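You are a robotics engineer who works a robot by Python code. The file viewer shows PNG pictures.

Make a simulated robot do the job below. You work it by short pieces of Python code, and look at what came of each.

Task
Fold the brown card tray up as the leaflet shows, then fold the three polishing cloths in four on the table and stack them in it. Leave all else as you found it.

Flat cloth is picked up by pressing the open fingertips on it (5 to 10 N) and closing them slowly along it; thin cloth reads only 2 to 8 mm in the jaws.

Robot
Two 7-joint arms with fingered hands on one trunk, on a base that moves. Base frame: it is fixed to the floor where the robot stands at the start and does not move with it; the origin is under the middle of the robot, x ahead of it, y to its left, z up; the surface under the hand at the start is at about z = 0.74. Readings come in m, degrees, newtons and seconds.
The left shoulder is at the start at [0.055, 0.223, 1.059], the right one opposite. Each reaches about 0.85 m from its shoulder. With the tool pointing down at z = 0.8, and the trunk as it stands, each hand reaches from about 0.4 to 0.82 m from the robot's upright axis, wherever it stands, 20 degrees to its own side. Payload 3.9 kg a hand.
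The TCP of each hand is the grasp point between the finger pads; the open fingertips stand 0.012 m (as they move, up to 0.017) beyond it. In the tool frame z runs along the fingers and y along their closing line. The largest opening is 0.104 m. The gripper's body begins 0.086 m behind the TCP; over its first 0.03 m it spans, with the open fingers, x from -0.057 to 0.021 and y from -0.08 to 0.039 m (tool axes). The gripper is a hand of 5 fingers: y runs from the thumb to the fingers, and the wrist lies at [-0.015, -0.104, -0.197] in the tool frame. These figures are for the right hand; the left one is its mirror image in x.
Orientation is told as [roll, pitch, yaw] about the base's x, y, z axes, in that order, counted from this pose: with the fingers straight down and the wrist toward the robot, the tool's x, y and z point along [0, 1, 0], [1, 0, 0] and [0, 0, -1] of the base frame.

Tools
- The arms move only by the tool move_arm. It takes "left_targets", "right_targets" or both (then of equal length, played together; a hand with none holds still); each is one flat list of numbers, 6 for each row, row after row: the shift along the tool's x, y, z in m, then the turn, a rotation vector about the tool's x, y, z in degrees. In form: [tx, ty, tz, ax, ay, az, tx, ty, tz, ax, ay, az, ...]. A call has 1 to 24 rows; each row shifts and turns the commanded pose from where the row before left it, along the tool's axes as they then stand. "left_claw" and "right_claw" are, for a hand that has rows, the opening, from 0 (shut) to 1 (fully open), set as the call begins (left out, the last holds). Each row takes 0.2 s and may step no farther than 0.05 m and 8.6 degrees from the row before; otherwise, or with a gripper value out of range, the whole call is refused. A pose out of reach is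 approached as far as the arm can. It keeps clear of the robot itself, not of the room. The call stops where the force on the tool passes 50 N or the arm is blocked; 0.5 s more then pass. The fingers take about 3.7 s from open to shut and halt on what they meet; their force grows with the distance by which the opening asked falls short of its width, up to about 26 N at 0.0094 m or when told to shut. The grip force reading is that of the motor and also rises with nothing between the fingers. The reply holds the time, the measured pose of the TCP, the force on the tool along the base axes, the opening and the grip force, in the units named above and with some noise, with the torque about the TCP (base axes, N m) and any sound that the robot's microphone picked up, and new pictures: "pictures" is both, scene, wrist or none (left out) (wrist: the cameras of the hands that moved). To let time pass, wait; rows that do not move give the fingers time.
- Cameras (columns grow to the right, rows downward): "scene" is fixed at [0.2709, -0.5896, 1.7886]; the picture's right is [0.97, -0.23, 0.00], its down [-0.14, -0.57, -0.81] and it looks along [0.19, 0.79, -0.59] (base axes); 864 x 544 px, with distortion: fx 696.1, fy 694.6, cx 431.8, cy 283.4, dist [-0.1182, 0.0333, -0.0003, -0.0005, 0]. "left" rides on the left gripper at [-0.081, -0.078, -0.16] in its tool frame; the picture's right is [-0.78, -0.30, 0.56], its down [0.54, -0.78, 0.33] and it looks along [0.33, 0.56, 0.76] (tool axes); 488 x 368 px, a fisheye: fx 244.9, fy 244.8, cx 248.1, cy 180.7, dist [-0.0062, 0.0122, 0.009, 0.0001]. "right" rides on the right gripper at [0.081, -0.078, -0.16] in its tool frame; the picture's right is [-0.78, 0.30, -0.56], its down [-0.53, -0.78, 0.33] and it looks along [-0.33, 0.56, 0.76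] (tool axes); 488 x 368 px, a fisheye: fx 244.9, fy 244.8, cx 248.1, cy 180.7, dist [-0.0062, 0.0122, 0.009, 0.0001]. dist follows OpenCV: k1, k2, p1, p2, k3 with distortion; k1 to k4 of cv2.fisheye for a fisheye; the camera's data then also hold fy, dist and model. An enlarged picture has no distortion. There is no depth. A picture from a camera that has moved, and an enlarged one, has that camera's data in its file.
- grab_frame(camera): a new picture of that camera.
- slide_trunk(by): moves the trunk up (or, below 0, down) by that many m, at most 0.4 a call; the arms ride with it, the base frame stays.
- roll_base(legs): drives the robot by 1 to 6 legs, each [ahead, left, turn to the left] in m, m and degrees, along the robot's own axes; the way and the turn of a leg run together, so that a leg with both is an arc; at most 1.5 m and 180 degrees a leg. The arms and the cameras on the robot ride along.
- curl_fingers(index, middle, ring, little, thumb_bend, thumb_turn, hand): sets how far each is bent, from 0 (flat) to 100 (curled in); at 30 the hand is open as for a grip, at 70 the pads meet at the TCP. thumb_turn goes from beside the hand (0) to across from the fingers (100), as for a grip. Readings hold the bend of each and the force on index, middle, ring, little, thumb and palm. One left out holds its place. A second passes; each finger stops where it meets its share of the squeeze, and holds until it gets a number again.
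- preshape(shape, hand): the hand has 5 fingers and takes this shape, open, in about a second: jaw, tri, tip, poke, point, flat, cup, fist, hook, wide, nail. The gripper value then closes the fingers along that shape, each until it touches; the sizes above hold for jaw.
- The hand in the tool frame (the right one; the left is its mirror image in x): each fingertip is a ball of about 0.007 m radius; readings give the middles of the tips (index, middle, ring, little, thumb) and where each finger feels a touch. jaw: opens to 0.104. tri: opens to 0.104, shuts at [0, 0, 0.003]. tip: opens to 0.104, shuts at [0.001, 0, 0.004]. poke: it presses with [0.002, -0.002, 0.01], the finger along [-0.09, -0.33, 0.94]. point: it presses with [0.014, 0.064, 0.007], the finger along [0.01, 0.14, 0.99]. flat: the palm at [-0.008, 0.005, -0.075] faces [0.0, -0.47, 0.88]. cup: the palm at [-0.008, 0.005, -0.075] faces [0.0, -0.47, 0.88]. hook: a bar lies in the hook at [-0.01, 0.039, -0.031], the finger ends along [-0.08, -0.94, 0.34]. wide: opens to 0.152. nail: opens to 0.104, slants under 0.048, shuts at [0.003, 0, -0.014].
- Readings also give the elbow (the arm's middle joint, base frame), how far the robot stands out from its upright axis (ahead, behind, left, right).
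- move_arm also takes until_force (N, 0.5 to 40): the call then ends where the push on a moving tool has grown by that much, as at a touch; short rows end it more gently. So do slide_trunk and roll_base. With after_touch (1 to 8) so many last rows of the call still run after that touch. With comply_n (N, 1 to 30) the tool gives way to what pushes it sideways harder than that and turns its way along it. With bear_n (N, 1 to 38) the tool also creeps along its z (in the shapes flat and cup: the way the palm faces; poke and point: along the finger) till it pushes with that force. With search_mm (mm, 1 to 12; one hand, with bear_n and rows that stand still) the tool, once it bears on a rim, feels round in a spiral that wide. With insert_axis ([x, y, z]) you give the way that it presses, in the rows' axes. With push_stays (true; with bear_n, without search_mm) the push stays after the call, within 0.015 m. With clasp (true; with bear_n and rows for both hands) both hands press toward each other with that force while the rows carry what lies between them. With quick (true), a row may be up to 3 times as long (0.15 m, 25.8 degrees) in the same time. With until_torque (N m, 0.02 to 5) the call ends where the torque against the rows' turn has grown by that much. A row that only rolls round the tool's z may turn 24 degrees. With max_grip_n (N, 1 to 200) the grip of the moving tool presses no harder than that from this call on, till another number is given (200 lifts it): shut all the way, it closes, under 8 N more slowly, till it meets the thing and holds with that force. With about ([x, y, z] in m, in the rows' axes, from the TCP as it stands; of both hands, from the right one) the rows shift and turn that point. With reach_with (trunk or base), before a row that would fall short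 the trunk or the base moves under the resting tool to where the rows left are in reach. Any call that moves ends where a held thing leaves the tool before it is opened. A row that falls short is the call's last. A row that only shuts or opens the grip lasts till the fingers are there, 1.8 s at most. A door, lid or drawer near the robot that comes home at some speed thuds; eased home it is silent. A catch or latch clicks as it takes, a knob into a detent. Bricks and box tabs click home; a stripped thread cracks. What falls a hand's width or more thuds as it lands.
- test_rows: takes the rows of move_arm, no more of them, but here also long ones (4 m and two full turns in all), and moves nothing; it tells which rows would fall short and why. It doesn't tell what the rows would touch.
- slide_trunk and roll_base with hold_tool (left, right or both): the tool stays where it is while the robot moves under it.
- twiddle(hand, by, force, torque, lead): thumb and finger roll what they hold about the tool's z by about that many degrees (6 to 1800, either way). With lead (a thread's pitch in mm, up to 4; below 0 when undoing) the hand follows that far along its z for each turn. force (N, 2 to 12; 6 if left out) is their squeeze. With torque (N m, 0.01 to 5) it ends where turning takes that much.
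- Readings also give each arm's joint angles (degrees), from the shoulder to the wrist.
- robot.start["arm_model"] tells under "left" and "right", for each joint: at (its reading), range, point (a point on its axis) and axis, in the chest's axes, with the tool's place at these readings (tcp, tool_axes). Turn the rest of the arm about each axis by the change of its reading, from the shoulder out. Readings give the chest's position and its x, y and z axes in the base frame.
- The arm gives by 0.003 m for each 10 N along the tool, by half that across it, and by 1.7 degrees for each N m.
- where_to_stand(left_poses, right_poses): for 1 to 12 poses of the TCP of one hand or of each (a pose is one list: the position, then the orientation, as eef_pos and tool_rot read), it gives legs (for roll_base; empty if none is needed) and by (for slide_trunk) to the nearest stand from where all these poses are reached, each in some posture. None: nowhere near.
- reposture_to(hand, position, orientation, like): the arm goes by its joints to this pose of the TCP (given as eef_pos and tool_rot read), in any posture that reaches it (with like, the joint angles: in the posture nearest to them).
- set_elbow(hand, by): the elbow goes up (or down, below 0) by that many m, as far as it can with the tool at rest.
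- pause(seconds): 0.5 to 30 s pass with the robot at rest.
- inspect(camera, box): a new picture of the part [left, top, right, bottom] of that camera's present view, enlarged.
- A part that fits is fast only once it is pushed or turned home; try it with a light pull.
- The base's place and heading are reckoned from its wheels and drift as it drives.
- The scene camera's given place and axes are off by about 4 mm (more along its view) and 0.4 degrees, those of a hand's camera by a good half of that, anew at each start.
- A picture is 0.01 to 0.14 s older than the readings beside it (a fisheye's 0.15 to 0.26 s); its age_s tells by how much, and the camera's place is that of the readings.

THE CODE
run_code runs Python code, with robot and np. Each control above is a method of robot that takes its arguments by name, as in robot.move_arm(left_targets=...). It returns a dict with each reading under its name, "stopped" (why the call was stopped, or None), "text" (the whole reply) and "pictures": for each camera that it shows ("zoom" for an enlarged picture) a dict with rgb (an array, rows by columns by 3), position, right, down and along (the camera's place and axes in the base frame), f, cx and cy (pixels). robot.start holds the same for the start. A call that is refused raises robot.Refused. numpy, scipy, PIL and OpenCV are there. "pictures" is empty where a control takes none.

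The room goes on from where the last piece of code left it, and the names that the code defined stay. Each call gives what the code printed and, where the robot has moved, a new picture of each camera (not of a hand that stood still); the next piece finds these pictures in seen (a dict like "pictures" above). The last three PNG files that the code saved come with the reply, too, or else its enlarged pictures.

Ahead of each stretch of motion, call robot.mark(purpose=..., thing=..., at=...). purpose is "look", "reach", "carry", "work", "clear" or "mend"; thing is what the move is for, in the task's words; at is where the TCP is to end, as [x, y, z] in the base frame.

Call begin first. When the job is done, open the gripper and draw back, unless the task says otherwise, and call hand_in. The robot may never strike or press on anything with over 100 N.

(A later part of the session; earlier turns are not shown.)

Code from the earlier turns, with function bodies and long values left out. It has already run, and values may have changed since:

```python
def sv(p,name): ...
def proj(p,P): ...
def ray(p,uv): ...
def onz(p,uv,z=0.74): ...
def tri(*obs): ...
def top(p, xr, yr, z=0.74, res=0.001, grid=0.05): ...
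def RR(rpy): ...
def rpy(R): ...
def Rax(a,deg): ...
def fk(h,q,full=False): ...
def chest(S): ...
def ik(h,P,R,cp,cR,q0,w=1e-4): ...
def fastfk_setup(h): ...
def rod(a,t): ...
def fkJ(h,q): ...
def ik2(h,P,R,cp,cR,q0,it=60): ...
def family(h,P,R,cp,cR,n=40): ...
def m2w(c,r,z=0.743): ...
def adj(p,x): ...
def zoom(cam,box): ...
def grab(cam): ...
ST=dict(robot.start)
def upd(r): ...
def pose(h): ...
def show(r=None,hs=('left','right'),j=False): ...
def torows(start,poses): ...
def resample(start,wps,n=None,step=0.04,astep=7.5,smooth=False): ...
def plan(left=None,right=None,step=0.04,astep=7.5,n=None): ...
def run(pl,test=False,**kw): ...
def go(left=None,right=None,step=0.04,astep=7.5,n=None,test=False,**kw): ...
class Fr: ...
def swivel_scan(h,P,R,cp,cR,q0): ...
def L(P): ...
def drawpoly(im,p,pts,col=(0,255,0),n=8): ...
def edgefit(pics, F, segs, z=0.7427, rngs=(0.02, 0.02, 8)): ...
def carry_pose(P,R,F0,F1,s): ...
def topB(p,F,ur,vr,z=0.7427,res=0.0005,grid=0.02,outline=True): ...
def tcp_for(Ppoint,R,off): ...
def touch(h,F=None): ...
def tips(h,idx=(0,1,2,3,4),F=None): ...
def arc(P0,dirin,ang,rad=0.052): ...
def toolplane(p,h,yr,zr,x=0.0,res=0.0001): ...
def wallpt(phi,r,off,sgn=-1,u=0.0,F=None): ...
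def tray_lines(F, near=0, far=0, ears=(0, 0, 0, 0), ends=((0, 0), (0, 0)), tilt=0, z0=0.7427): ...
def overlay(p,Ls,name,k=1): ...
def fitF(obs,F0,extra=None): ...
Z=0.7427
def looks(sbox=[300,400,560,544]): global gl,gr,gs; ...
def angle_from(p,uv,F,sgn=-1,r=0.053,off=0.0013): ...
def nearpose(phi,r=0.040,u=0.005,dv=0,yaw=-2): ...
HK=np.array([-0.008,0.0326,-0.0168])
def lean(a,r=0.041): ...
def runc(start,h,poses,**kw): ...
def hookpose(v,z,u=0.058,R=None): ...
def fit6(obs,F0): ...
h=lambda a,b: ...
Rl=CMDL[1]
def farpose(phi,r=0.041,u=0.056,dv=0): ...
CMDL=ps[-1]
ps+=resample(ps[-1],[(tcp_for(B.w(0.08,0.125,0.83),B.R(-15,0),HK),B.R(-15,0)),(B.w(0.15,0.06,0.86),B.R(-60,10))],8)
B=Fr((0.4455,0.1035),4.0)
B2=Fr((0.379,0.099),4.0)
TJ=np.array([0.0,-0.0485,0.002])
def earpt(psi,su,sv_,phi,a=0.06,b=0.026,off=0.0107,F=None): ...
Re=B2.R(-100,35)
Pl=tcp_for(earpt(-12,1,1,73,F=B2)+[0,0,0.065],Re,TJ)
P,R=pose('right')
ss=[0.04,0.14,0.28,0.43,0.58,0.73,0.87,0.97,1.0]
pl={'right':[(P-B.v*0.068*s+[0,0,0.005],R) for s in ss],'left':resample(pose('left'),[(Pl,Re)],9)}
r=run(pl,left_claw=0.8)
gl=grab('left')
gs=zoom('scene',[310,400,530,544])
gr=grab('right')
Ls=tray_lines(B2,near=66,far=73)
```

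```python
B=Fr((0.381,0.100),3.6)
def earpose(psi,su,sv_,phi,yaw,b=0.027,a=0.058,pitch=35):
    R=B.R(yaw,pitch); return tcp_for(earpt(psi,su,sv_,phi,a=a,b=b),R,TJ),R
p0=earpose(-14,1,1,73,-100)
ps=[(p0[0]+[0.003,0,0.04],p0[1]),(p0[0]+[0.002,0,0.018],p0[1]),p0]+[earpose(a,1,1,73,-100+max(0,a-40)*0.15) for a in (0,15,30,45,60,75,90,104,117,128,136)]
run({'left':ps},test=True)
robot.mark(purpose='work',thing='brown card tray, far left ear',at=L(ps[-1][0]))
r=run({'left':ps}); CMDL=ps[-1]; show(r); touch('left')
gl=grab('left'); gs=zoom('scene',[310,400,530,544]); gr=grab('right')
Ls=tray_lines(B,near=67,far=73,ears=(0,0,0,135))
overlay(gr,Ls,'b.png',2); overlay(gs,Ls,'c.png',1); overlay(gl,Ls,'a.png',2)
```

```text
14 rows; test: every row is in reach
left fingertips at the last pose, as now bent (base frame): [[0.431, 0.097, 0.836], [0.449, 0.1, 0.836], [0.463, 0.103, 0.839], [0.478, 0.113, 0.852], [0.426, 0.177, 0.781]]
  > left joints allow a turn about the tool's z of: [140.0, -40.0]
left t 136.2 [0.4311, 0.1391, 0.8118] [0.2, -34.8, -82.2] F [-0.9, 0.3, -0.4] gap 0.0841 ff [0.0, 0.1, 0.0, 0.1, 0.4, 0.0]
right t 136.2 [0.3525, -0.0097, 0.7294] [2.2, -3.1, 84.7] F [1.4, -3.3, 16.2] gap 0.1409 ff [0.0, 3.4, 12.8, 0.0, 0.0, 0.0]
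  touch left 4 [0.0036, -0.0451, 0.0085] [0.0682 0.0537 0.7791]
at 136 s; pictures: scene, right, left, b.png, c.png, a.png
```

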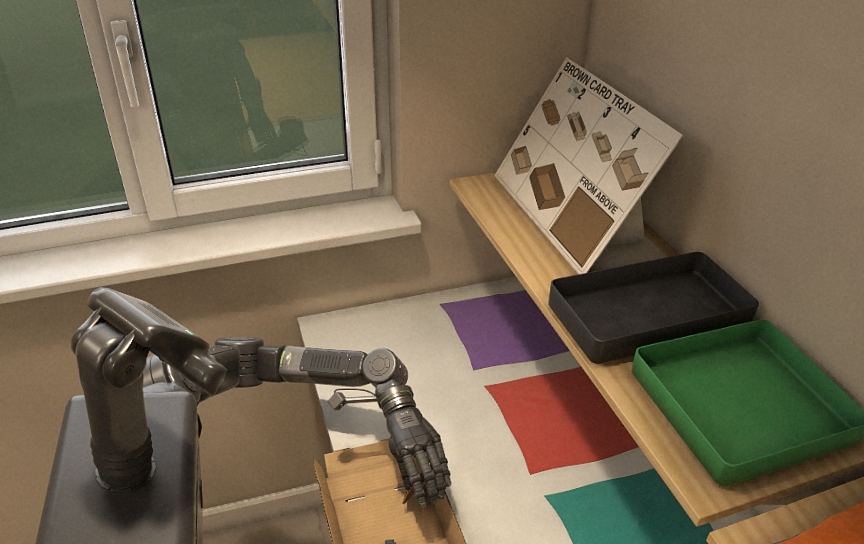

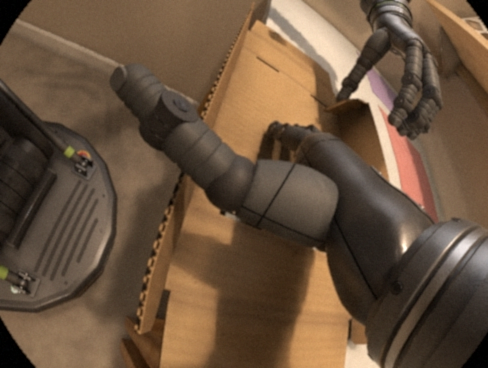

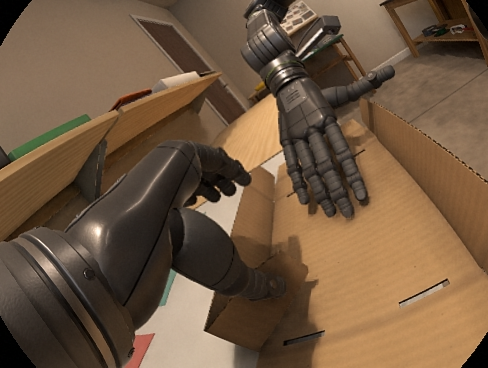

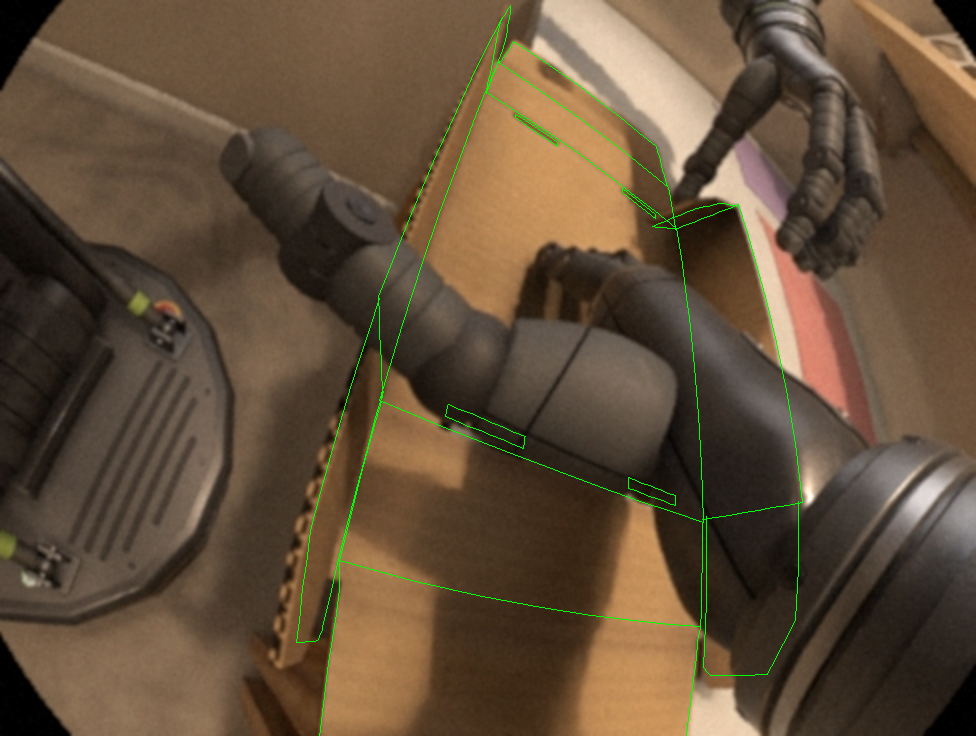

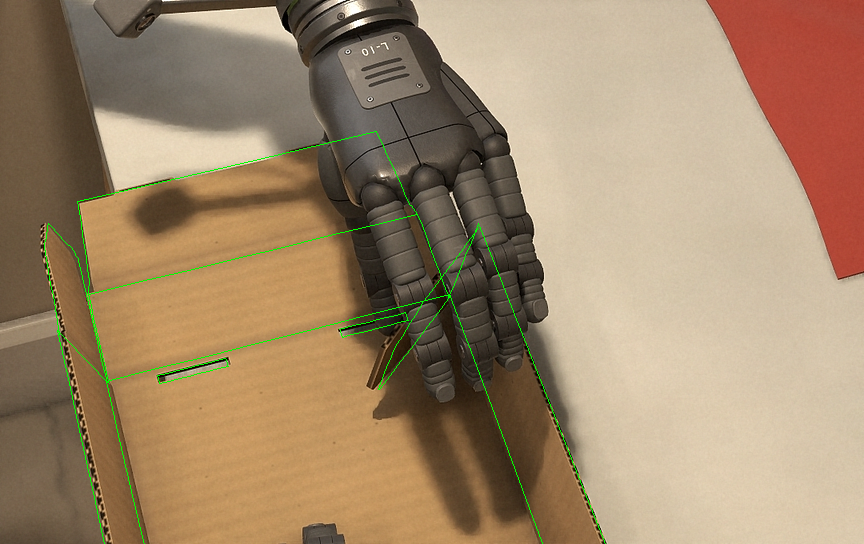

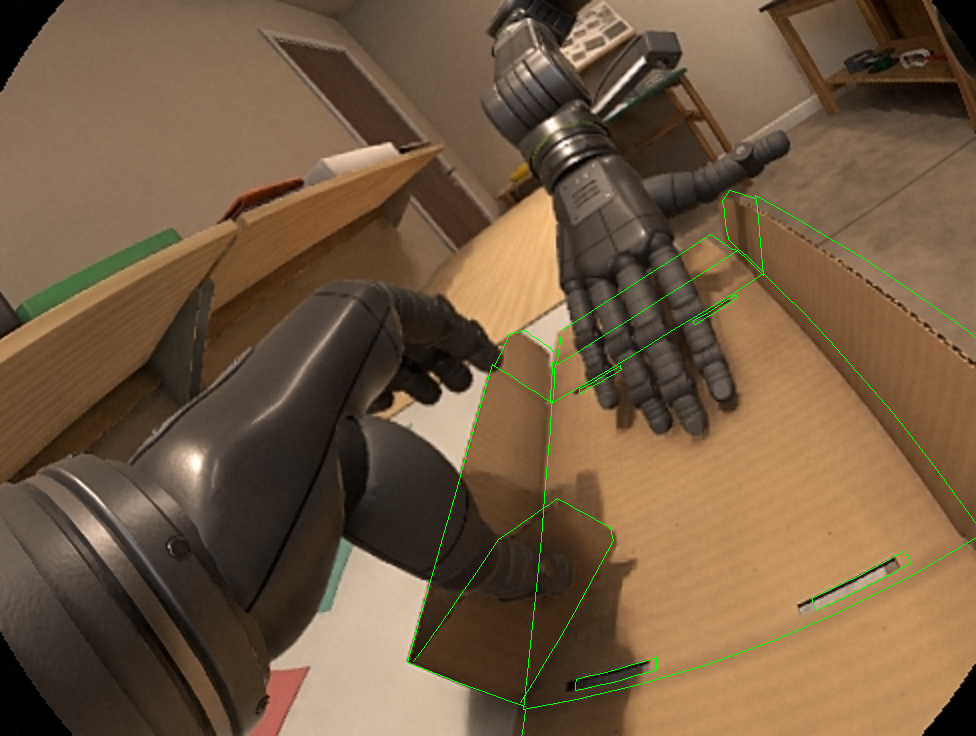

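```python
ps=[earpose(a,1,1,73,-85) for a in (143,120,95,70,52)]
p0=earpose(-14,1,-1,66,-72)
Rm=B.R(-80,35)
ps+=[(tcp_for(B.w(0.175,0.01,0.80),Rm,TJ),Rm),(tcp_for(B.w(0.178,-0.035,0.81),Rm,TJ),Rm),(tcp_for(B.w(0.178,-0.078,0.812),B.R(-76,35),TJ),B.R(-76,35)),(tcp_for(B.w(0.174,-0.118,0.808),p0[1],TJ),p0[1]),(tcp_for(B.w(0.170,-0.127,0.785),p0[1],TJ),p0[1]),(p0[0]-B.v*0.004+[0,0,0.004],p0[1])]
ps+=[earpose(a,1,-1,66,-72-max(0,a-20)*0.17) for a in (0,15,30,45,60,75,90,104,117,128,137,143)]
def chk(start,ps):
    rw=np.array(torows(start,ps)).reshape(-1,6); print(len(rw),'rows; max step',np.linalg.norm(rw[:,:3],axis=1).max().round(4),np.linalg.norm(rw[:,3:],axis=1).max().round(1))
chk(CMDL,ps); run({'left':ps},test=True)
robot.mark(purpose='work',thing='brown card tray, near left ear',at=L(ps[-1][0]))
r=runc(CMDL,'left',ps); CMDL=ps[-1]; show(r); touch('left')
gl=grab('left'); gs=zoom('scene',[310,400,530,544]); gr=grab('right')
Ls=tray_lines(B,near=67,far=73,ears=(0,0,140,72))
overlay(gr,Ls,'b.png',2); overlay(gs,Ls,'c.png',1); overlay(gl,Ls,'a.png',2)
```

```text
23 rows; max step 0.053 5.0
23 rows; test: every row is in reach
left fingertips at the last pose, as now bent (base frame): [[0.314, 0.085, 0.839], [0.332, 0.085, 0.839], [0.347, 0.087, 0.843], [0.363, 0.095, 0.855], [0.318, 0.165, 0.784]]
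Traceback (most recent call last):
  File "code72", line 11, in <module>
    r=runc(CMDL,'left',ps); CMDL=ps[-1]; show(r); touch('left')
  File "code52", line 4, in runc
    return upd(robot.move_arm(**{h+'_targets':torows(start,poses)},**kw))
               ~~~~~~~~~~~~~~^^^^^^^^^^^^^^^^^^^^^^^^^^^^^^^^^^^^^^^^^^^
Refused: row 6 steps farther than a row can; nothing moved
at 136 s; pictures: scene
```

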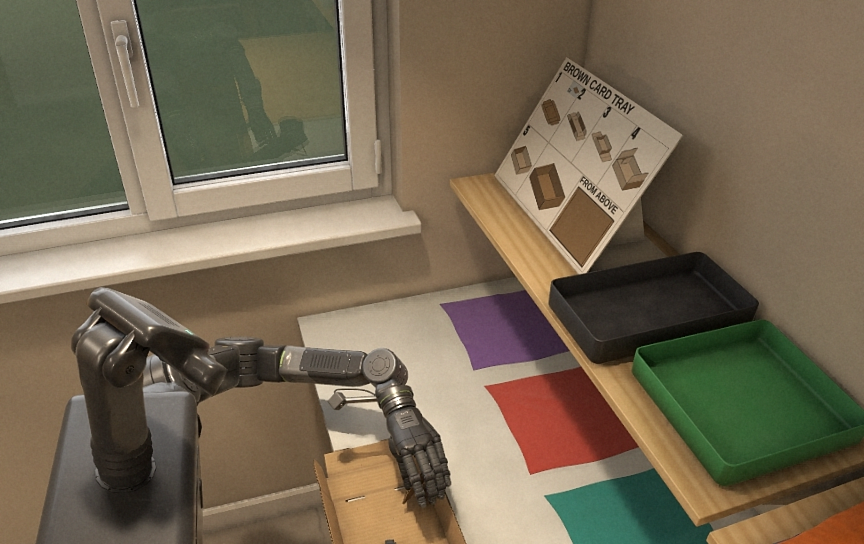

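```python
def split(start,ps,step=0.045,astep=8):
    out=[]; prev=start
    for p in ps:
        n=resample(prev,[p],None,step,astep); out+=resample(prev,[p],n) if n>1 else [p]; prev=p
    return out
def runc(start,h,poses,**kw):
    poses=split(start,poses); rows=torows(start,poses)
    for i in range(0,len(poses),24):
        r=upd(robot.move_arm(**{h+'_targets':rows[6*i:6*i+144]},**kw))
        if r['stopped']: break
    return r
r=runc(CMDL,'left',ps); CMDL=ps[-1]; show(r); touch('left')
gl=grab('left'); gs=zoom('scene',[310,400,530,544]); gr=grab('right')
Ls=tray_lines(B,near=67,far=73,ears=(0,0,140,72))
overlay(gr,Ls,'b.png',2); overlay(gs,Ls,'c.png',1); overlay(gl,Ls,'a.png',2)
```

```text
> left joints allow a turn about the tool's z of: [160.0, -40.0]
left t 143.1 [0.3207, 0.1262, 0.814] [-0.1, -34.8, -89.2] F [-0.4, 0.2, 0.1] gap 0.0862 ff [0.1, 0.0, 0.1, 0.0, 0.4, 0.0]
right t 143.1 [0.3476, -0.0076, 0.7304] [2.0, -3.4, 85.8] F [-4.1, -0.8, 16.8] gap 0.1409 ff [0.0, 5.6, 11.3, 0.1, 0.0, 0.0]
  touch left 4 [-0.0052, -0.0466, 0.0088] [ 0.0634 -0.0621  0.7802]
at 143 s; pictures: scene, right, left, b.png, c.png, a.png
```

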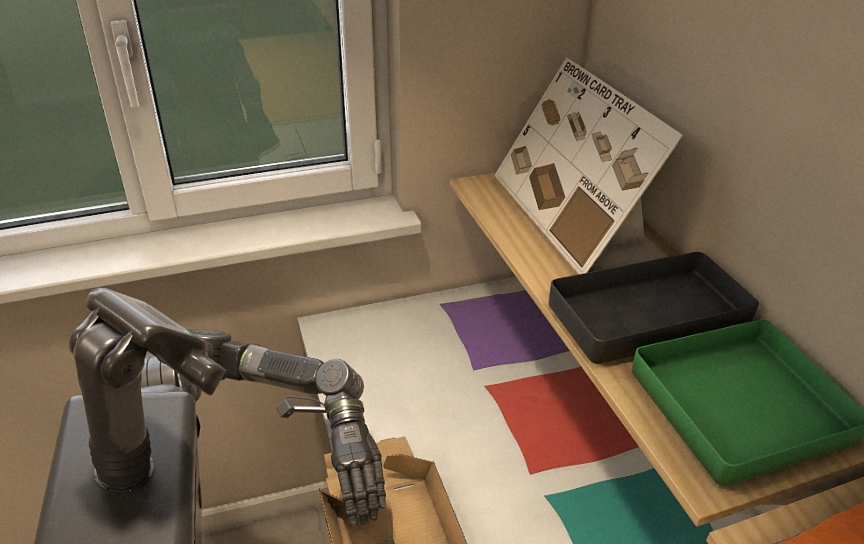

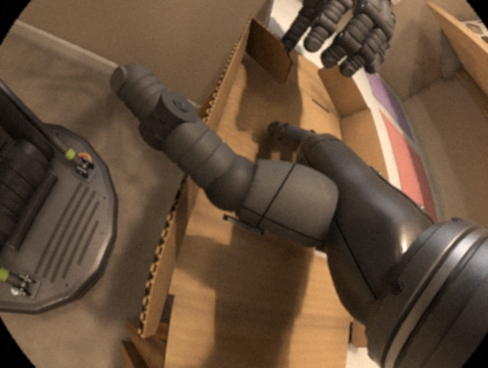

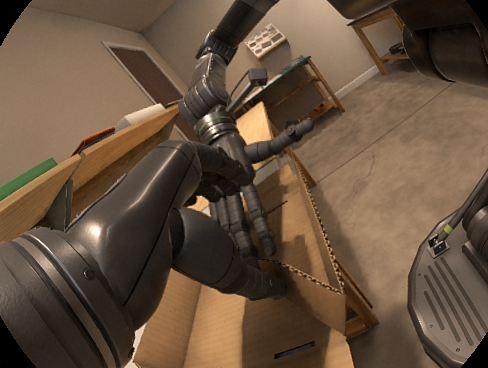

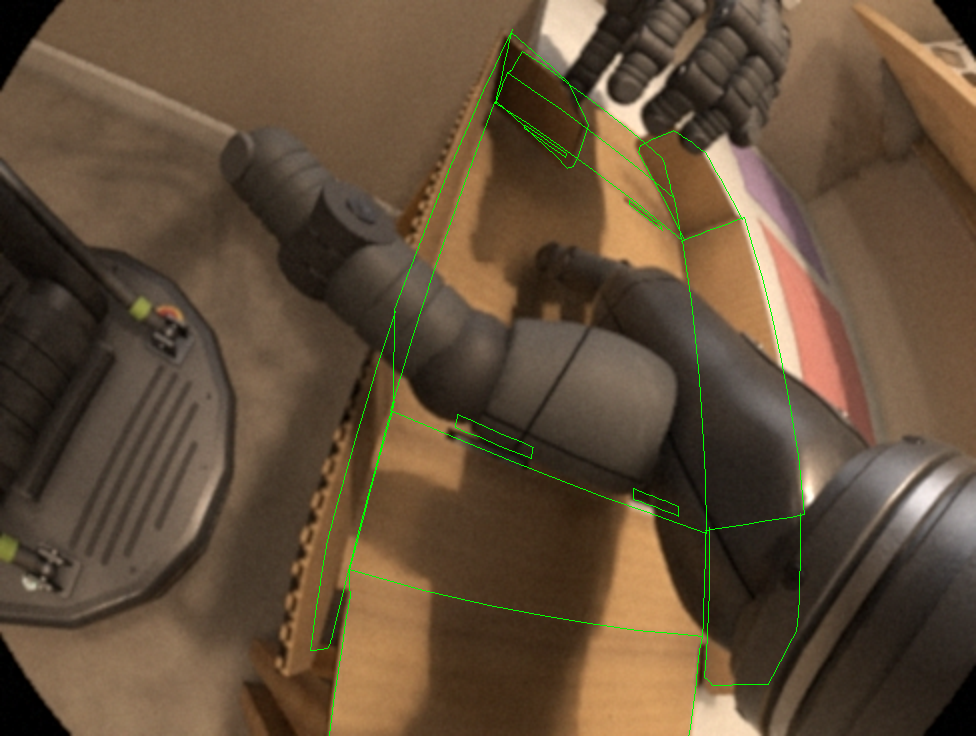

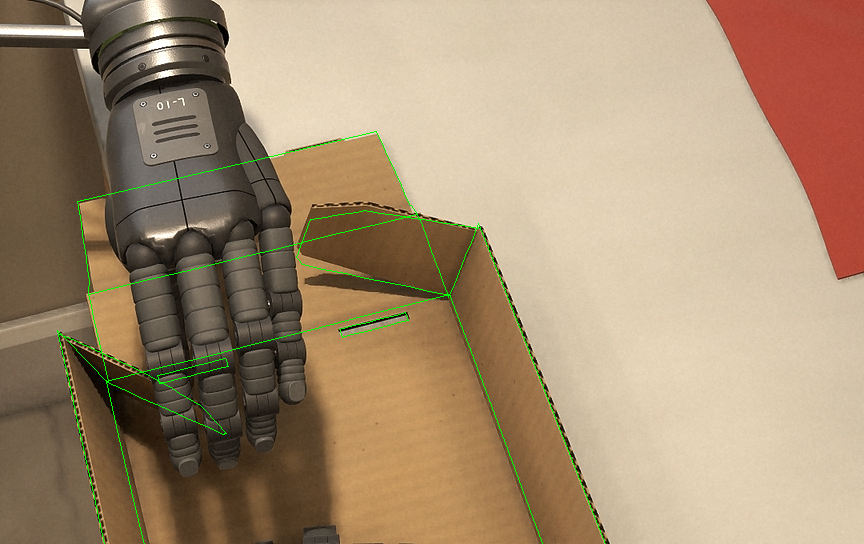

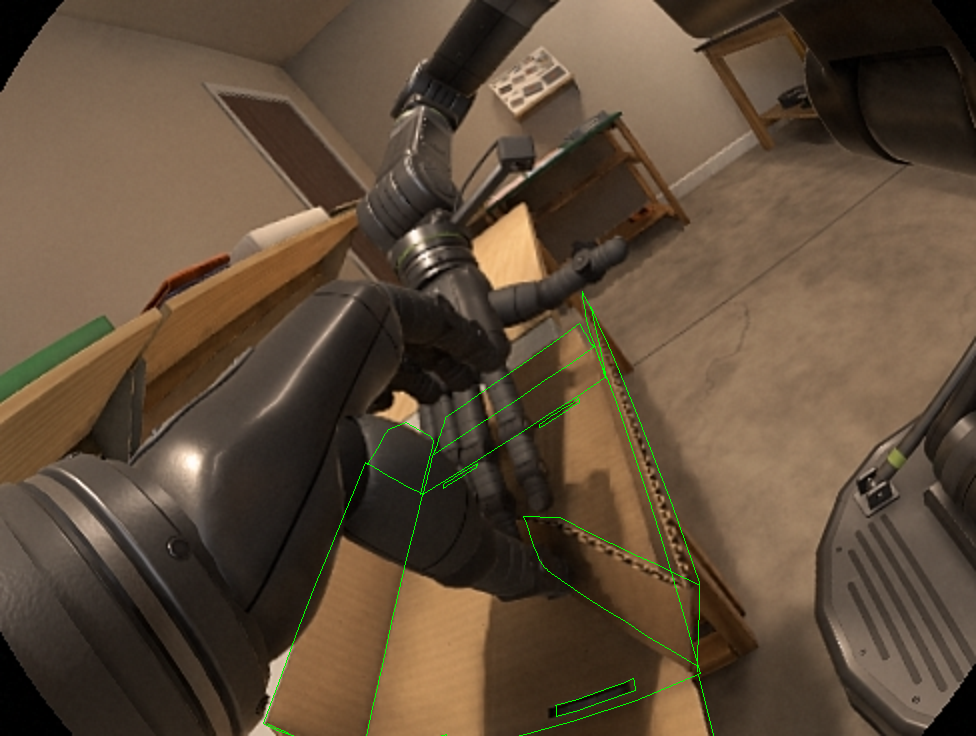

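```python
ps=[earpose(a,1,-1,66,-90) for a in (122,98,74,55)]
Rh=B.R(-90,0); Ph=B.w(0.052,-0.008,0.755)
ps+=resample(ps[-1],[(ps[-1][0]+[0,0,0.045]+B.u*0.01,B.R(-90,28)),(B.w(0.085,-0.02,0.85),B.R(-90,10)),(B.w(0.056,-0.008,0.825),Rh)],7)
ps+=resample(ps[-1],[(Ph+[0,0,0.008],Rh)],3)
chk(CMDL,ps); run({'left':ps},test=True)
robot.mark(purpose='reach',thing='brown card tray',at=L(Ph))
r=runc(CMDL,'left',ps[:4]); 
r=runc(ps[3],'left',ps[4:],left_claw=0.12); show(r); tips('left')
r=go(left=[(Ph-[0,0,0.005],Rh)],step=0.004,until_force=3); show(r,['left'])
P,R=pose('left'); r=run({'left':[(P,R)]*4},bear_n=16,push_stays=True); show(r); touch('left')
```

```text
14 rows; max step 0.0279 5.2
14 rows; test: every row is in reach
left fingertips at the last pose, as now bent (base frame): [[0.366, 0.103, 0.759], [0.383, 0.105, 0.759], [0.399, 0.105, 0.763], [0.415, 0.105, 0.778], [0.366, 0.202, 0.759]]
  > left joints allow a turn about the tool's z of: [180.0, -100.0]
left t 147.8 [0.37, 0.1514, 0.7632] [0.1, 0.0, -86.2] F [-0.4, -0.1, -0.2] gap 0.0106 ff [0.1, 0.1, 0.1, 0.0, 0.0, 0.0]
right t 147.8 [0.3495, -0.0074, 0.731] [2.3, -3.4, 85.1] F [-3.9, 0.9, 17.4] gap 0.1409 ff [0.0, 5.3, 11.9, 0.0, 0.0, 0.1]
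  tip left 0 [-0.0064, 0.0124, 0.0041] [ 0.0396 -0.0141  0.7591]
  tip left 1 [0.0109, 0.0123, 0.0032] [0.0397 0.0032 0.76  ]
  tip left 2 [0.0269, 0.0135, 0.0004] [0.0386 0.0192 0.7628]
  tip left 3 [0.0434, 0.0153, -0.0119] [0.0368 0.0357 0.7752]
  tip left 4 [0.0005, -0.014, 0.003] [ 0.066  -0.0073  0.7602]
STOPPED: stopped in row 4 (left hand): the force on the tool changed by as much as was asked; the commanded pose now lies on the row's line, as far along as the tool got
  > left joints allow a turn about the tool's z of: [180.0, -100.0]
  > stopped in row 4 (left hand): the force on the tool changed by as much as was asked; the commanded pose now lies on the row's line, as far along as the tool got
left t 149.2 [0.3699, 0.1516, 0.7556] [0.0, 0.0, -86.3] F [-0.6, -0.4, -0.4] gap 0.0115 ff [0.0, 0.1, 0.0, 0.0, 0.0, 0.1]
  > left joints allow a turn about the tool's z of: [180.0, -100.0]
left t 150.5 [0.371, 0.1514, 0.755] [0.2, 0.1, -86.3] F [-0.7, 1.0, 15.1] gap 0.0124 ff [3.1, 0.3, 0.1, 0.0, 11.9, 0.1]
right t 150.5 [0.3526, -0.0067, 0.7325] [2.0, -4.0, 85.0] F [-0.6, 2.5, 4.8] gap 0.1409 ff [0.0, 1.3, 3.1, 0.0, 0.1, 0.1]
  touch left 0 [-0.0104, 0.0136, 0.0118] [ 0.0383 -0.0171  0.7431]
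  touch left 4 [-0.0038, -0.0174, 0.0117] [ 0.0693 -0.0105  0.7433]
at 151 s; pictures: scene, right, left
```

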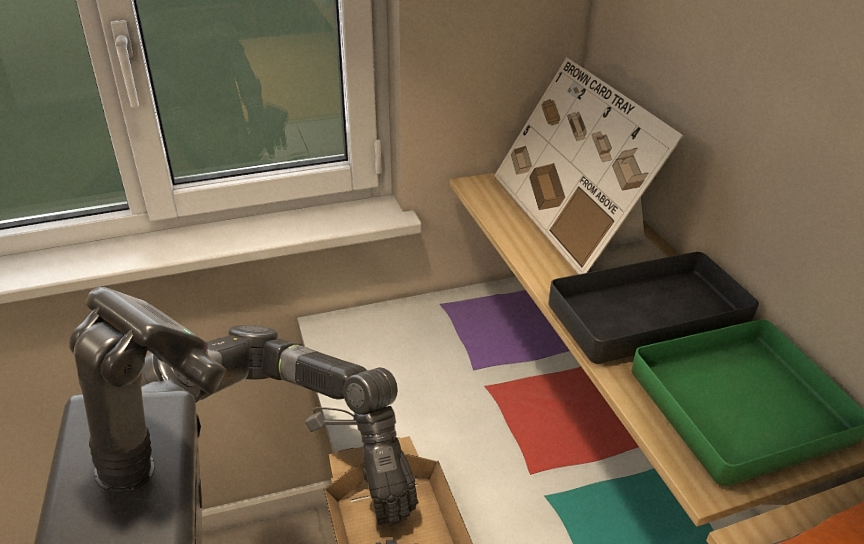

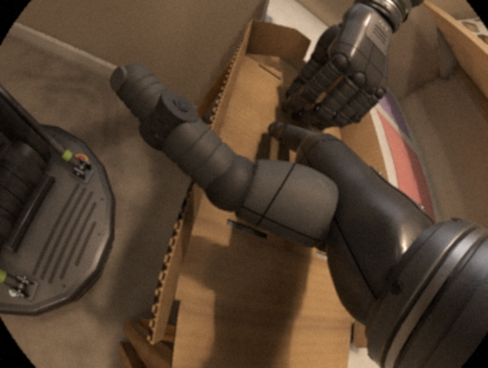

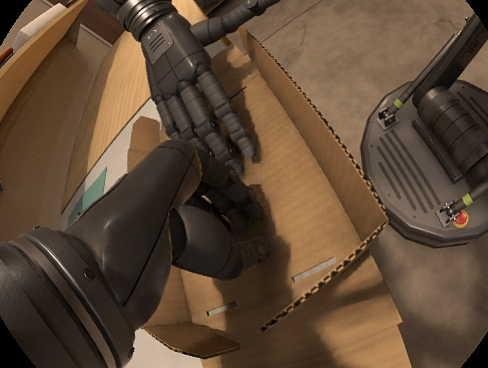

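```python
P,R=pose('right')
TJ=np.array([0.0,-0.0395,0.0025])
p0=earpose(-14,-1,1,73,100,pitch=42)
robot.mark(purpose='reach',thing='brown card tray, far right ear',at=L(p0[0]))
r=go(right=[(P+[0,-0.002,0.035],R),(B.w(-0.13,0.02,0.85),B.R(86,6))],step=0.03); show(r,['right'])
r=upd(robot.preshape(shape='jaw',hand='right')); print(ST['right_bend'])
r=go(right=[(p0[0]+[0,0,0.07],p0[1])],step=0.03,astep=6,right_claw=0.62); show(r,j=True); tips('right'); print(ST['right_bend'])
gl=grab('left'); gr=grab('right')
Ls=tray_lines(B,near=67,far=73,ears=(0,0,70,67))
overlay(gr,Ls,'b.png',2); overlay(gl,Ls,'a.png',2)
```

```text
> right joints allow a turn about the tool's z of: [160.0, -170.0]
right t 152.9 [0.4109, -0.0294, 0.8468] [0.3, -5.3, 89.3] F [-0.1, 0.2, 0.1] gap 0.1409 ff [0.0, 0.0, 0.0, 0.0, 0.0, 0.0]
[31.0, 30.0, 30.0, 33.0, 34.0, 96.0]
  > right joints allow a turn about the tool's z of: [90.0, -100.0]
left t 156.7 [0.3717, 0.148, 0.7531] [0.1, -0.6, -86.3] F [-0.1, -3.1, 14.3] gap 0.0137 ff [13.5, 0.9, 0.0, 0.0, 0.0, 0.1] q [40.9, 52.6, -41.3, 121.4, 83.2, -72.2, -36.4] el [0.178, 0.475, 0.89]
right t 156.7 [0.5021, -0.0284, 0.8599] [-0.4, -42.1, 103.8] F [-0.1, 0.2, -0.1] gap 0.0638 ff [0.0, 0.1, 0.0, 0.1, 0.1, 0.1] q [72.5, 34.2, -67.6, 74.9, 145.4, -67.8, -85.1] el [0.31, -0.392, 0.942]
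  tip right 0 [0.0067, 0.039, 0.0049] [-0.1052  0.1005  0.8824]
  tip right 1 [-0.0105, 0.0407, 0.0038] [-0.1017  0.1174  0.8844]
  tip right 2 [-0.0274, 0.0394, 0.0005] [-0.1019  0.1346  0.8861]
  tip right 3 [-0.0419, 0.0383, -0.0113] [-0.108   0.1503  0.8942]
  tip right 4 [-0.0002, -0.0401, 0.0036] [-0.1626  0.1179  0.8303]
[45.0, 45.0, 45.0, 46.0, 46.0, 99.0]
at 157 s; pictures: scene, right, left, b.png, a.png
```

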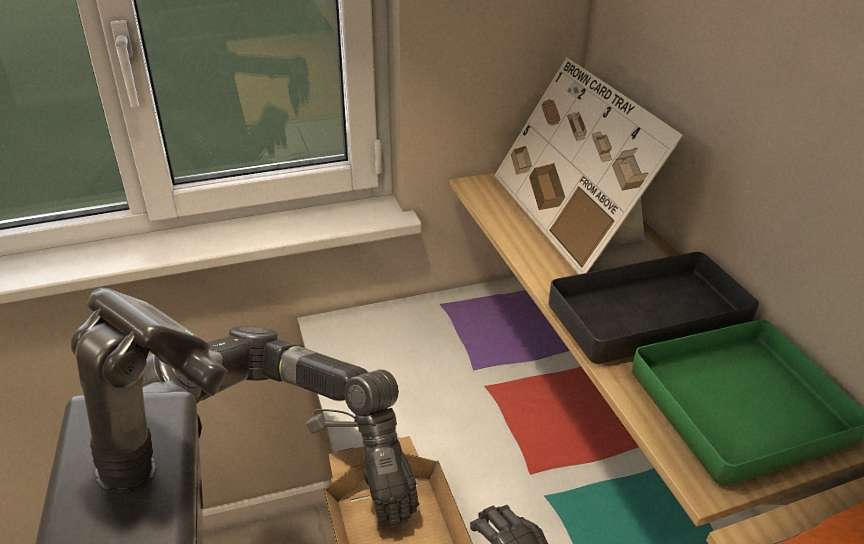

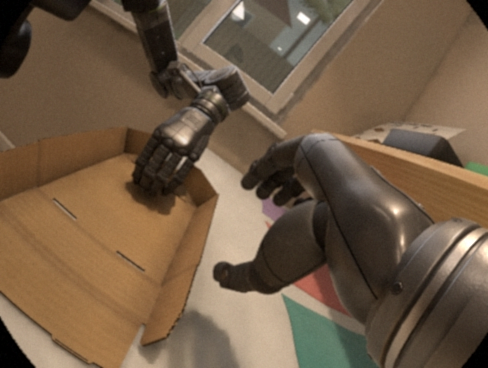

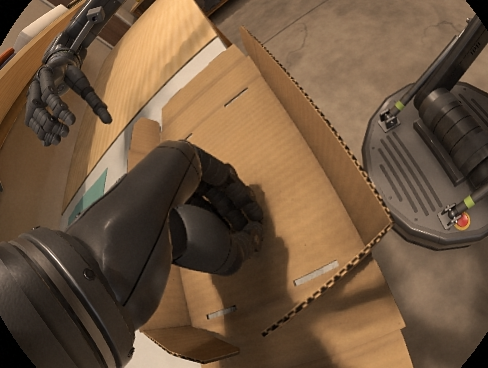

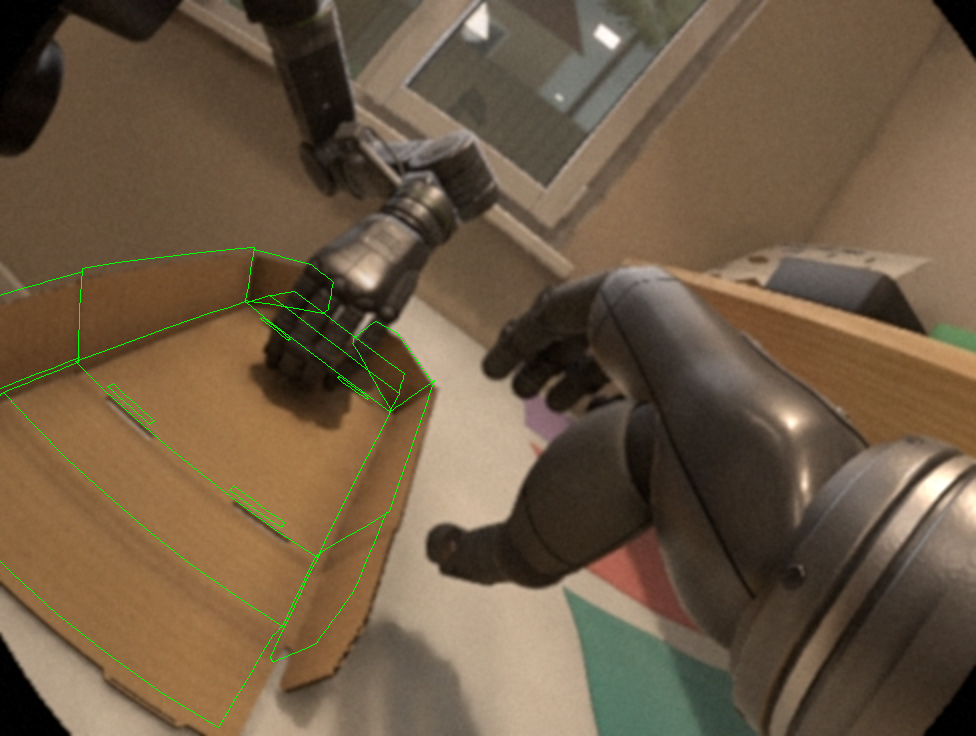

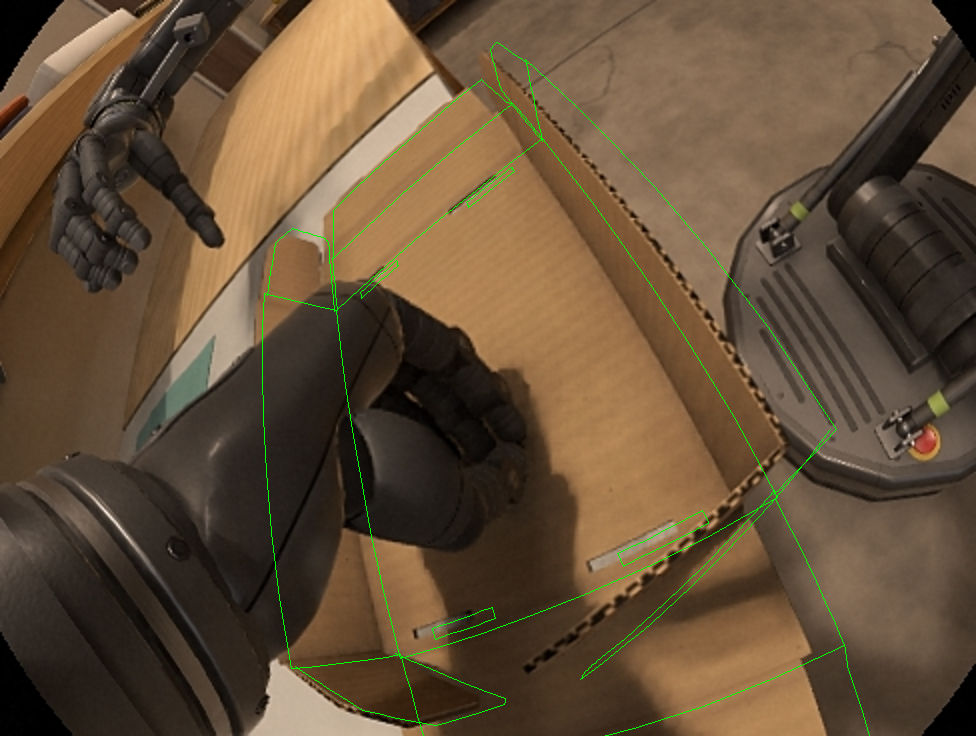

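```python
SL=0.1055
B=fitF([(gr,h(106,397),(-SL,-0.063,Z-0.001)),(gr,h(152,435),(-SL,-0.029,Z-0.001)),(gr,h(235,502),(-SL,0.029,Z-0.001)),(gr,h(288,540),(-SL,0.063,Z-0.001)),(gr,h(437,388),(0.110,0.1035,Z+0.0505))],B)
gs=zoom('scene',[310,400,530,544]); Ls=tray_lines(B,near=67,far=73,ears=(0,0,72,67)); overlay(gs,Ls,'c.png',1); overlay(gr,Ls,'b.png',2)
```

```text
fit [0.3868 0.0932 4.0963] res mm [1.1 0.8 0.6 0.7 1.9]
at 157 s; pictures: c.png, b.png
```

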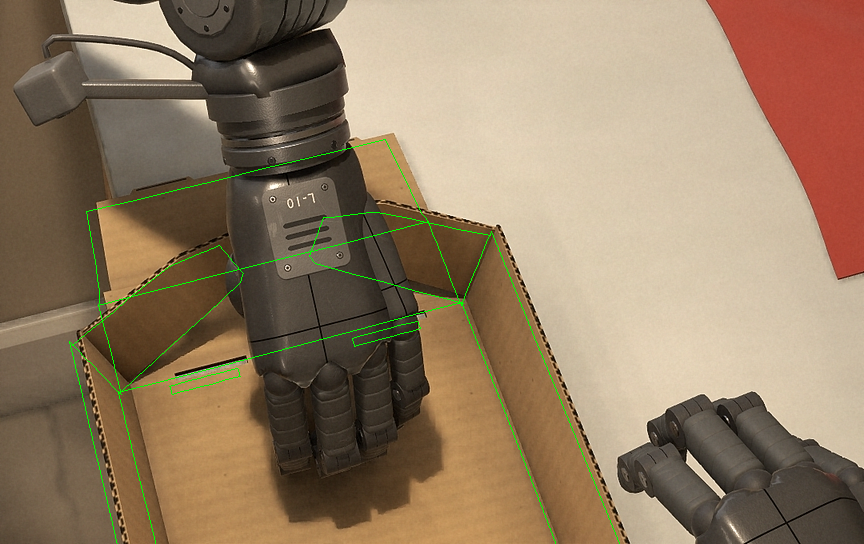

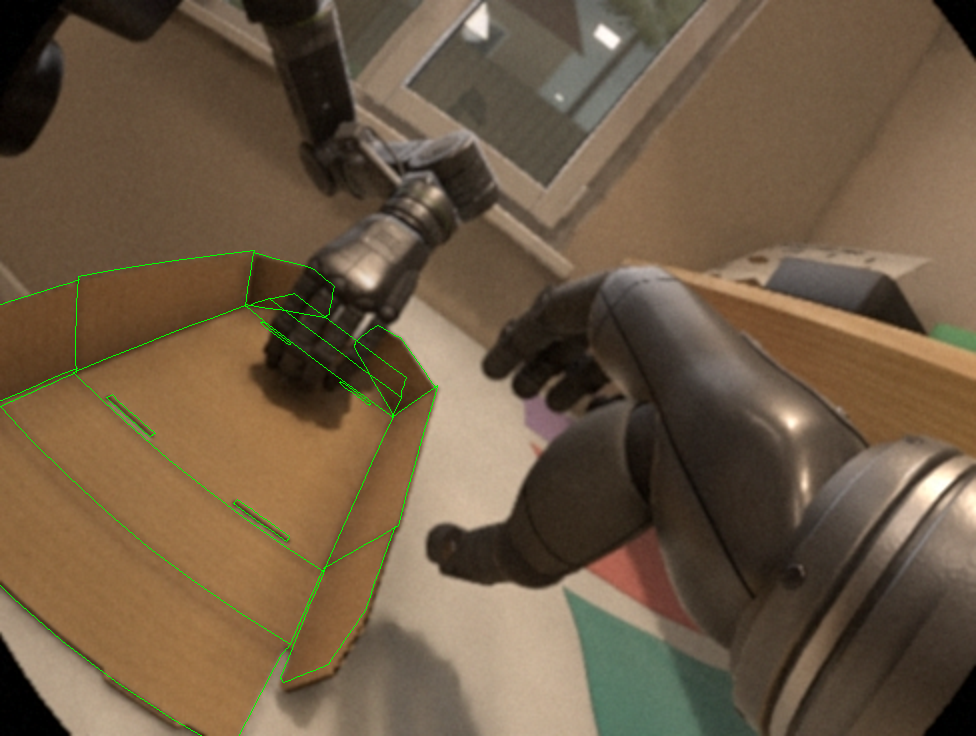

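```python
TJ=np.array([0.0,-0.040,0.0035])
p0=earpose(-14,-1,1,73,100,pitch=42)
ps=[(p0[0]+[0.003,0,0.042],p0[1]),(p0[0]+[0.002,0,0.018],p0[1]),(p0[0]+[0,0,0.003],p0[1])]+[earpose(a,-1,1,73,100-max(0,a-40)*0.15,pitch=42) for a in (0,15,30,45,60,75,90,104,117,128,137,144)]
run({'right':ps},test=True)
robot.mark(purpose='work',thing='brown card tray, far right ear',at=L(ps[-1][0]))
r=runc(pose('right'),'right',ps); CMDR=ps[-1]; show(r); touch('right'); tips('right')
gl=grab('left'); gr=grab('right')
Ls=tray_lines(B,near=67,far=73,ears=(0,140,72,67))
overlay(gr,Ls,'b.png',2); overlay(gl,Ls,'a.png',2)
```

```text
15 rows; test: every row is in reach
right fingertips at the last pose, as now bent (base frame): [[0.44, 0.088, 0.833], [0.457, 0.088, 0.834], [0.473, 0.085, 0.837], [0.488, 0.077, 0.844], [0.445, 0.028, 0.782]]
  > right joints allow a turn about the tool's z of: [70.0, -150.0]
left t 160.3 [0.3717, 0.1498, 0.7549] [0.2, -0.2, -86.3] F [0.3, -2.4, 15.5] gap 0.0144 ff [0.9, 1.7, 0.1, 0.0, 13.4, 0.0]
right t 160.3 [0.4451, 0.056, 0.8109] [0.6, -41.7, 88.1] F [-0.2, 0.0, 0.6] gap 0.0621 ff [0.1, 0.1, 0.0, 0.1, 0.5, 0.0]
  touch right 4 [-0.0044, -0.0418, 0.0096] [-0.0663  0.0572  0.7759]
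  tip right 0 [0.0067, 0.039, 0.0049] [-0.0084  0.0522  0.8332]
  tip right 1 [-0.0105, 0.0407, 0.0038] [-0.0095  0.0694  0.8351]
  tip right 2 [-0.0274, 0.0394, 0.0005] [-0.0143  0.0859  0.8365]
  tip right 3 [-0.0419, 0.0383, -0.0113] [-0.0244  0.0995  0.8445]
  tip right 4 [0.0001, -0.0394, 0.0023] [-0.069   0.0525  0.783 ]
at 160 s; pictures: scene, right, b.png, a.png
```

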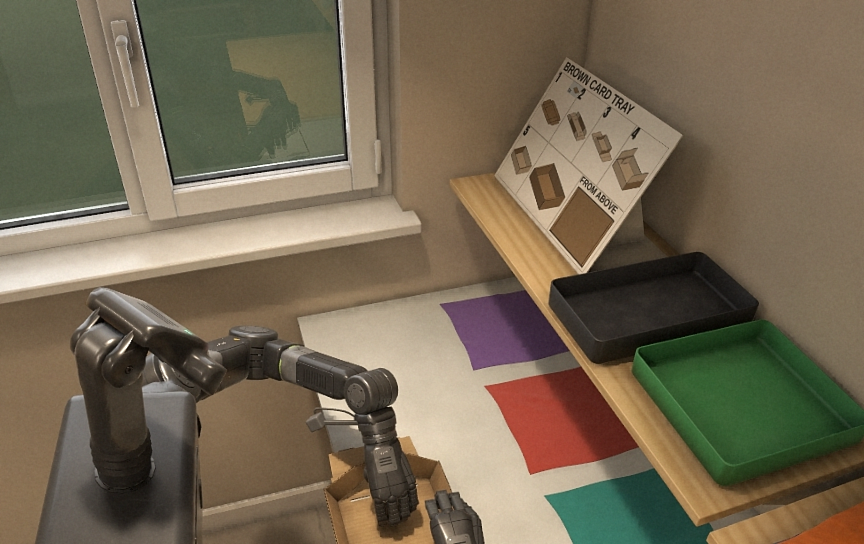

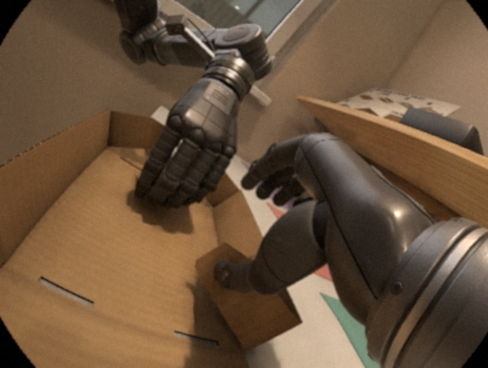

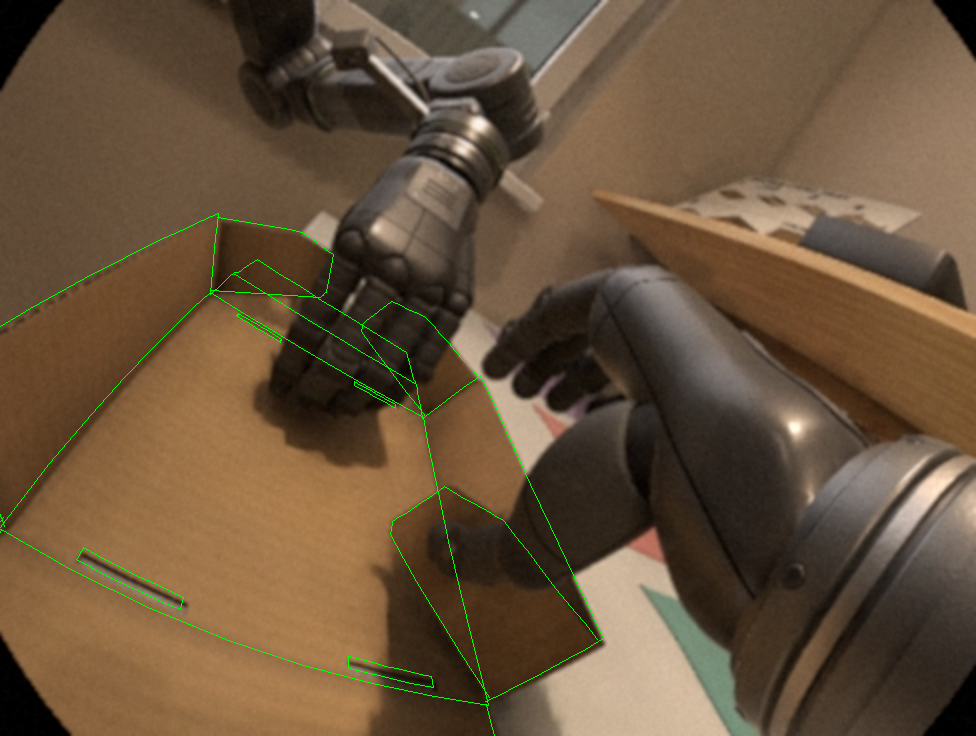

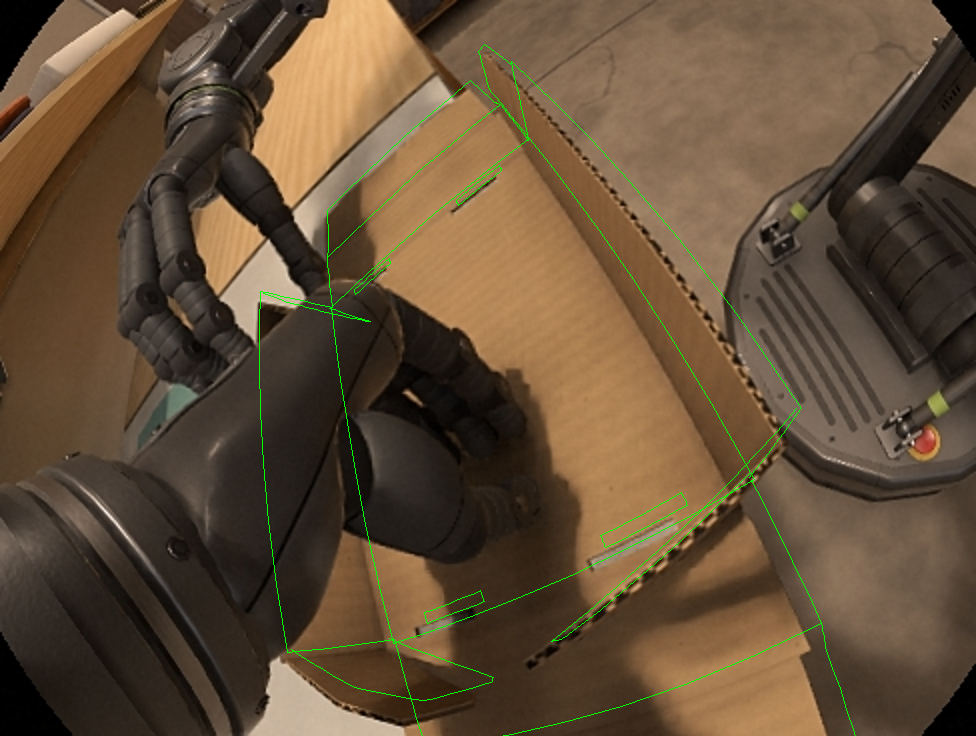

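```python
ps=[earpose(a,-1,1,73,85,pitch=42) for a in (120,95,70,52)]
p0=earpose(-14,-1,-1,66,76,pitch=42)
def TP(u,v,z,yaw,pitch=42): R=B.R(yaw,pitch); return tcp_for(B.w(u,v,z),R,TJ),R
ps+=[TP(-0.175,0.02,0.80,84),TP(-0.178,-0.03,0.81,82),TP(-0.178,-0.075,0.812,79),TP(-0.174,-0.118,0.808,76),TP(-0.170,-0.127,0.785,76),(p0[0]-B.v*0.004+[0,0,0.006],p0[1])]
ps+=[earpose(a,-1,-1,66,76+max(0,a-20)*0.16,pitch=42) for a in (0,15,30,45,60,75,90,104,117,128,137,144)]
chk(CMDR,ps); run({'right':ps},test=True)
robot.mark(purpose='work',thing='brown card tray, near right ear',at=L(ps[-1][0]))
r=runc(CMDR,'right',ps); CMDR=ps[-1]; show(r,j=True); touch('right')
gl=grab('left'); gr=grab('right')
Ls=tray_lines(B,near=67,far=73,ears=(140,70,72,67))
overlay(gr,Ls,'b.png',2); overlay(gl,Ls,'a.png',2)
```

```text
22 rows; max step 0.0502 3.0
22 rows; test: every row is in reach
right fingertips at the last pose, as now bent (base frame): [[0.317, 0.078, 0.836], [0.334, 0.082, 0.837], [0.35, 0.082, 0.84], [0.366, 0.077, 0.848], [0.334, 0.02, 0.785]]
  > right joints allow a turn about the tool's z of: [70.0, -160.0]
left t 166.4 [0.372, 0.1512, 0.7551] [0.4, 0.1, -86.3] F [1.5, 0.7, 16.4] gap 0.0118 ff [1.3, 0.0, 0.1, 0.0, 15.4, 0.0] q [41.3, 52.7, -41.4, 121.4, 82.9, -72.9, -36.0] el [0.179, 0.475, 0.892]
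right t 166.4 [0.3283, 0.0477, 0.8146] [0.6, -41.7, 99.5] F [0.7, 0.1, 0.4] gap 0.0636 ff [0.0, 0.1, 0.0, 0.1, 0.4, 0.0] q [58.9, 42.7, -74.7, 115.1, 127.5, -33.4, -71.5] el [0.252, -0.431, 0.902]
  touch right 4 [0.005, -0.0382, 0.0083] [-0.0646 -0.0645  0.783 ]
at 166 s; pictures: scene, right, b.png, a.png
```

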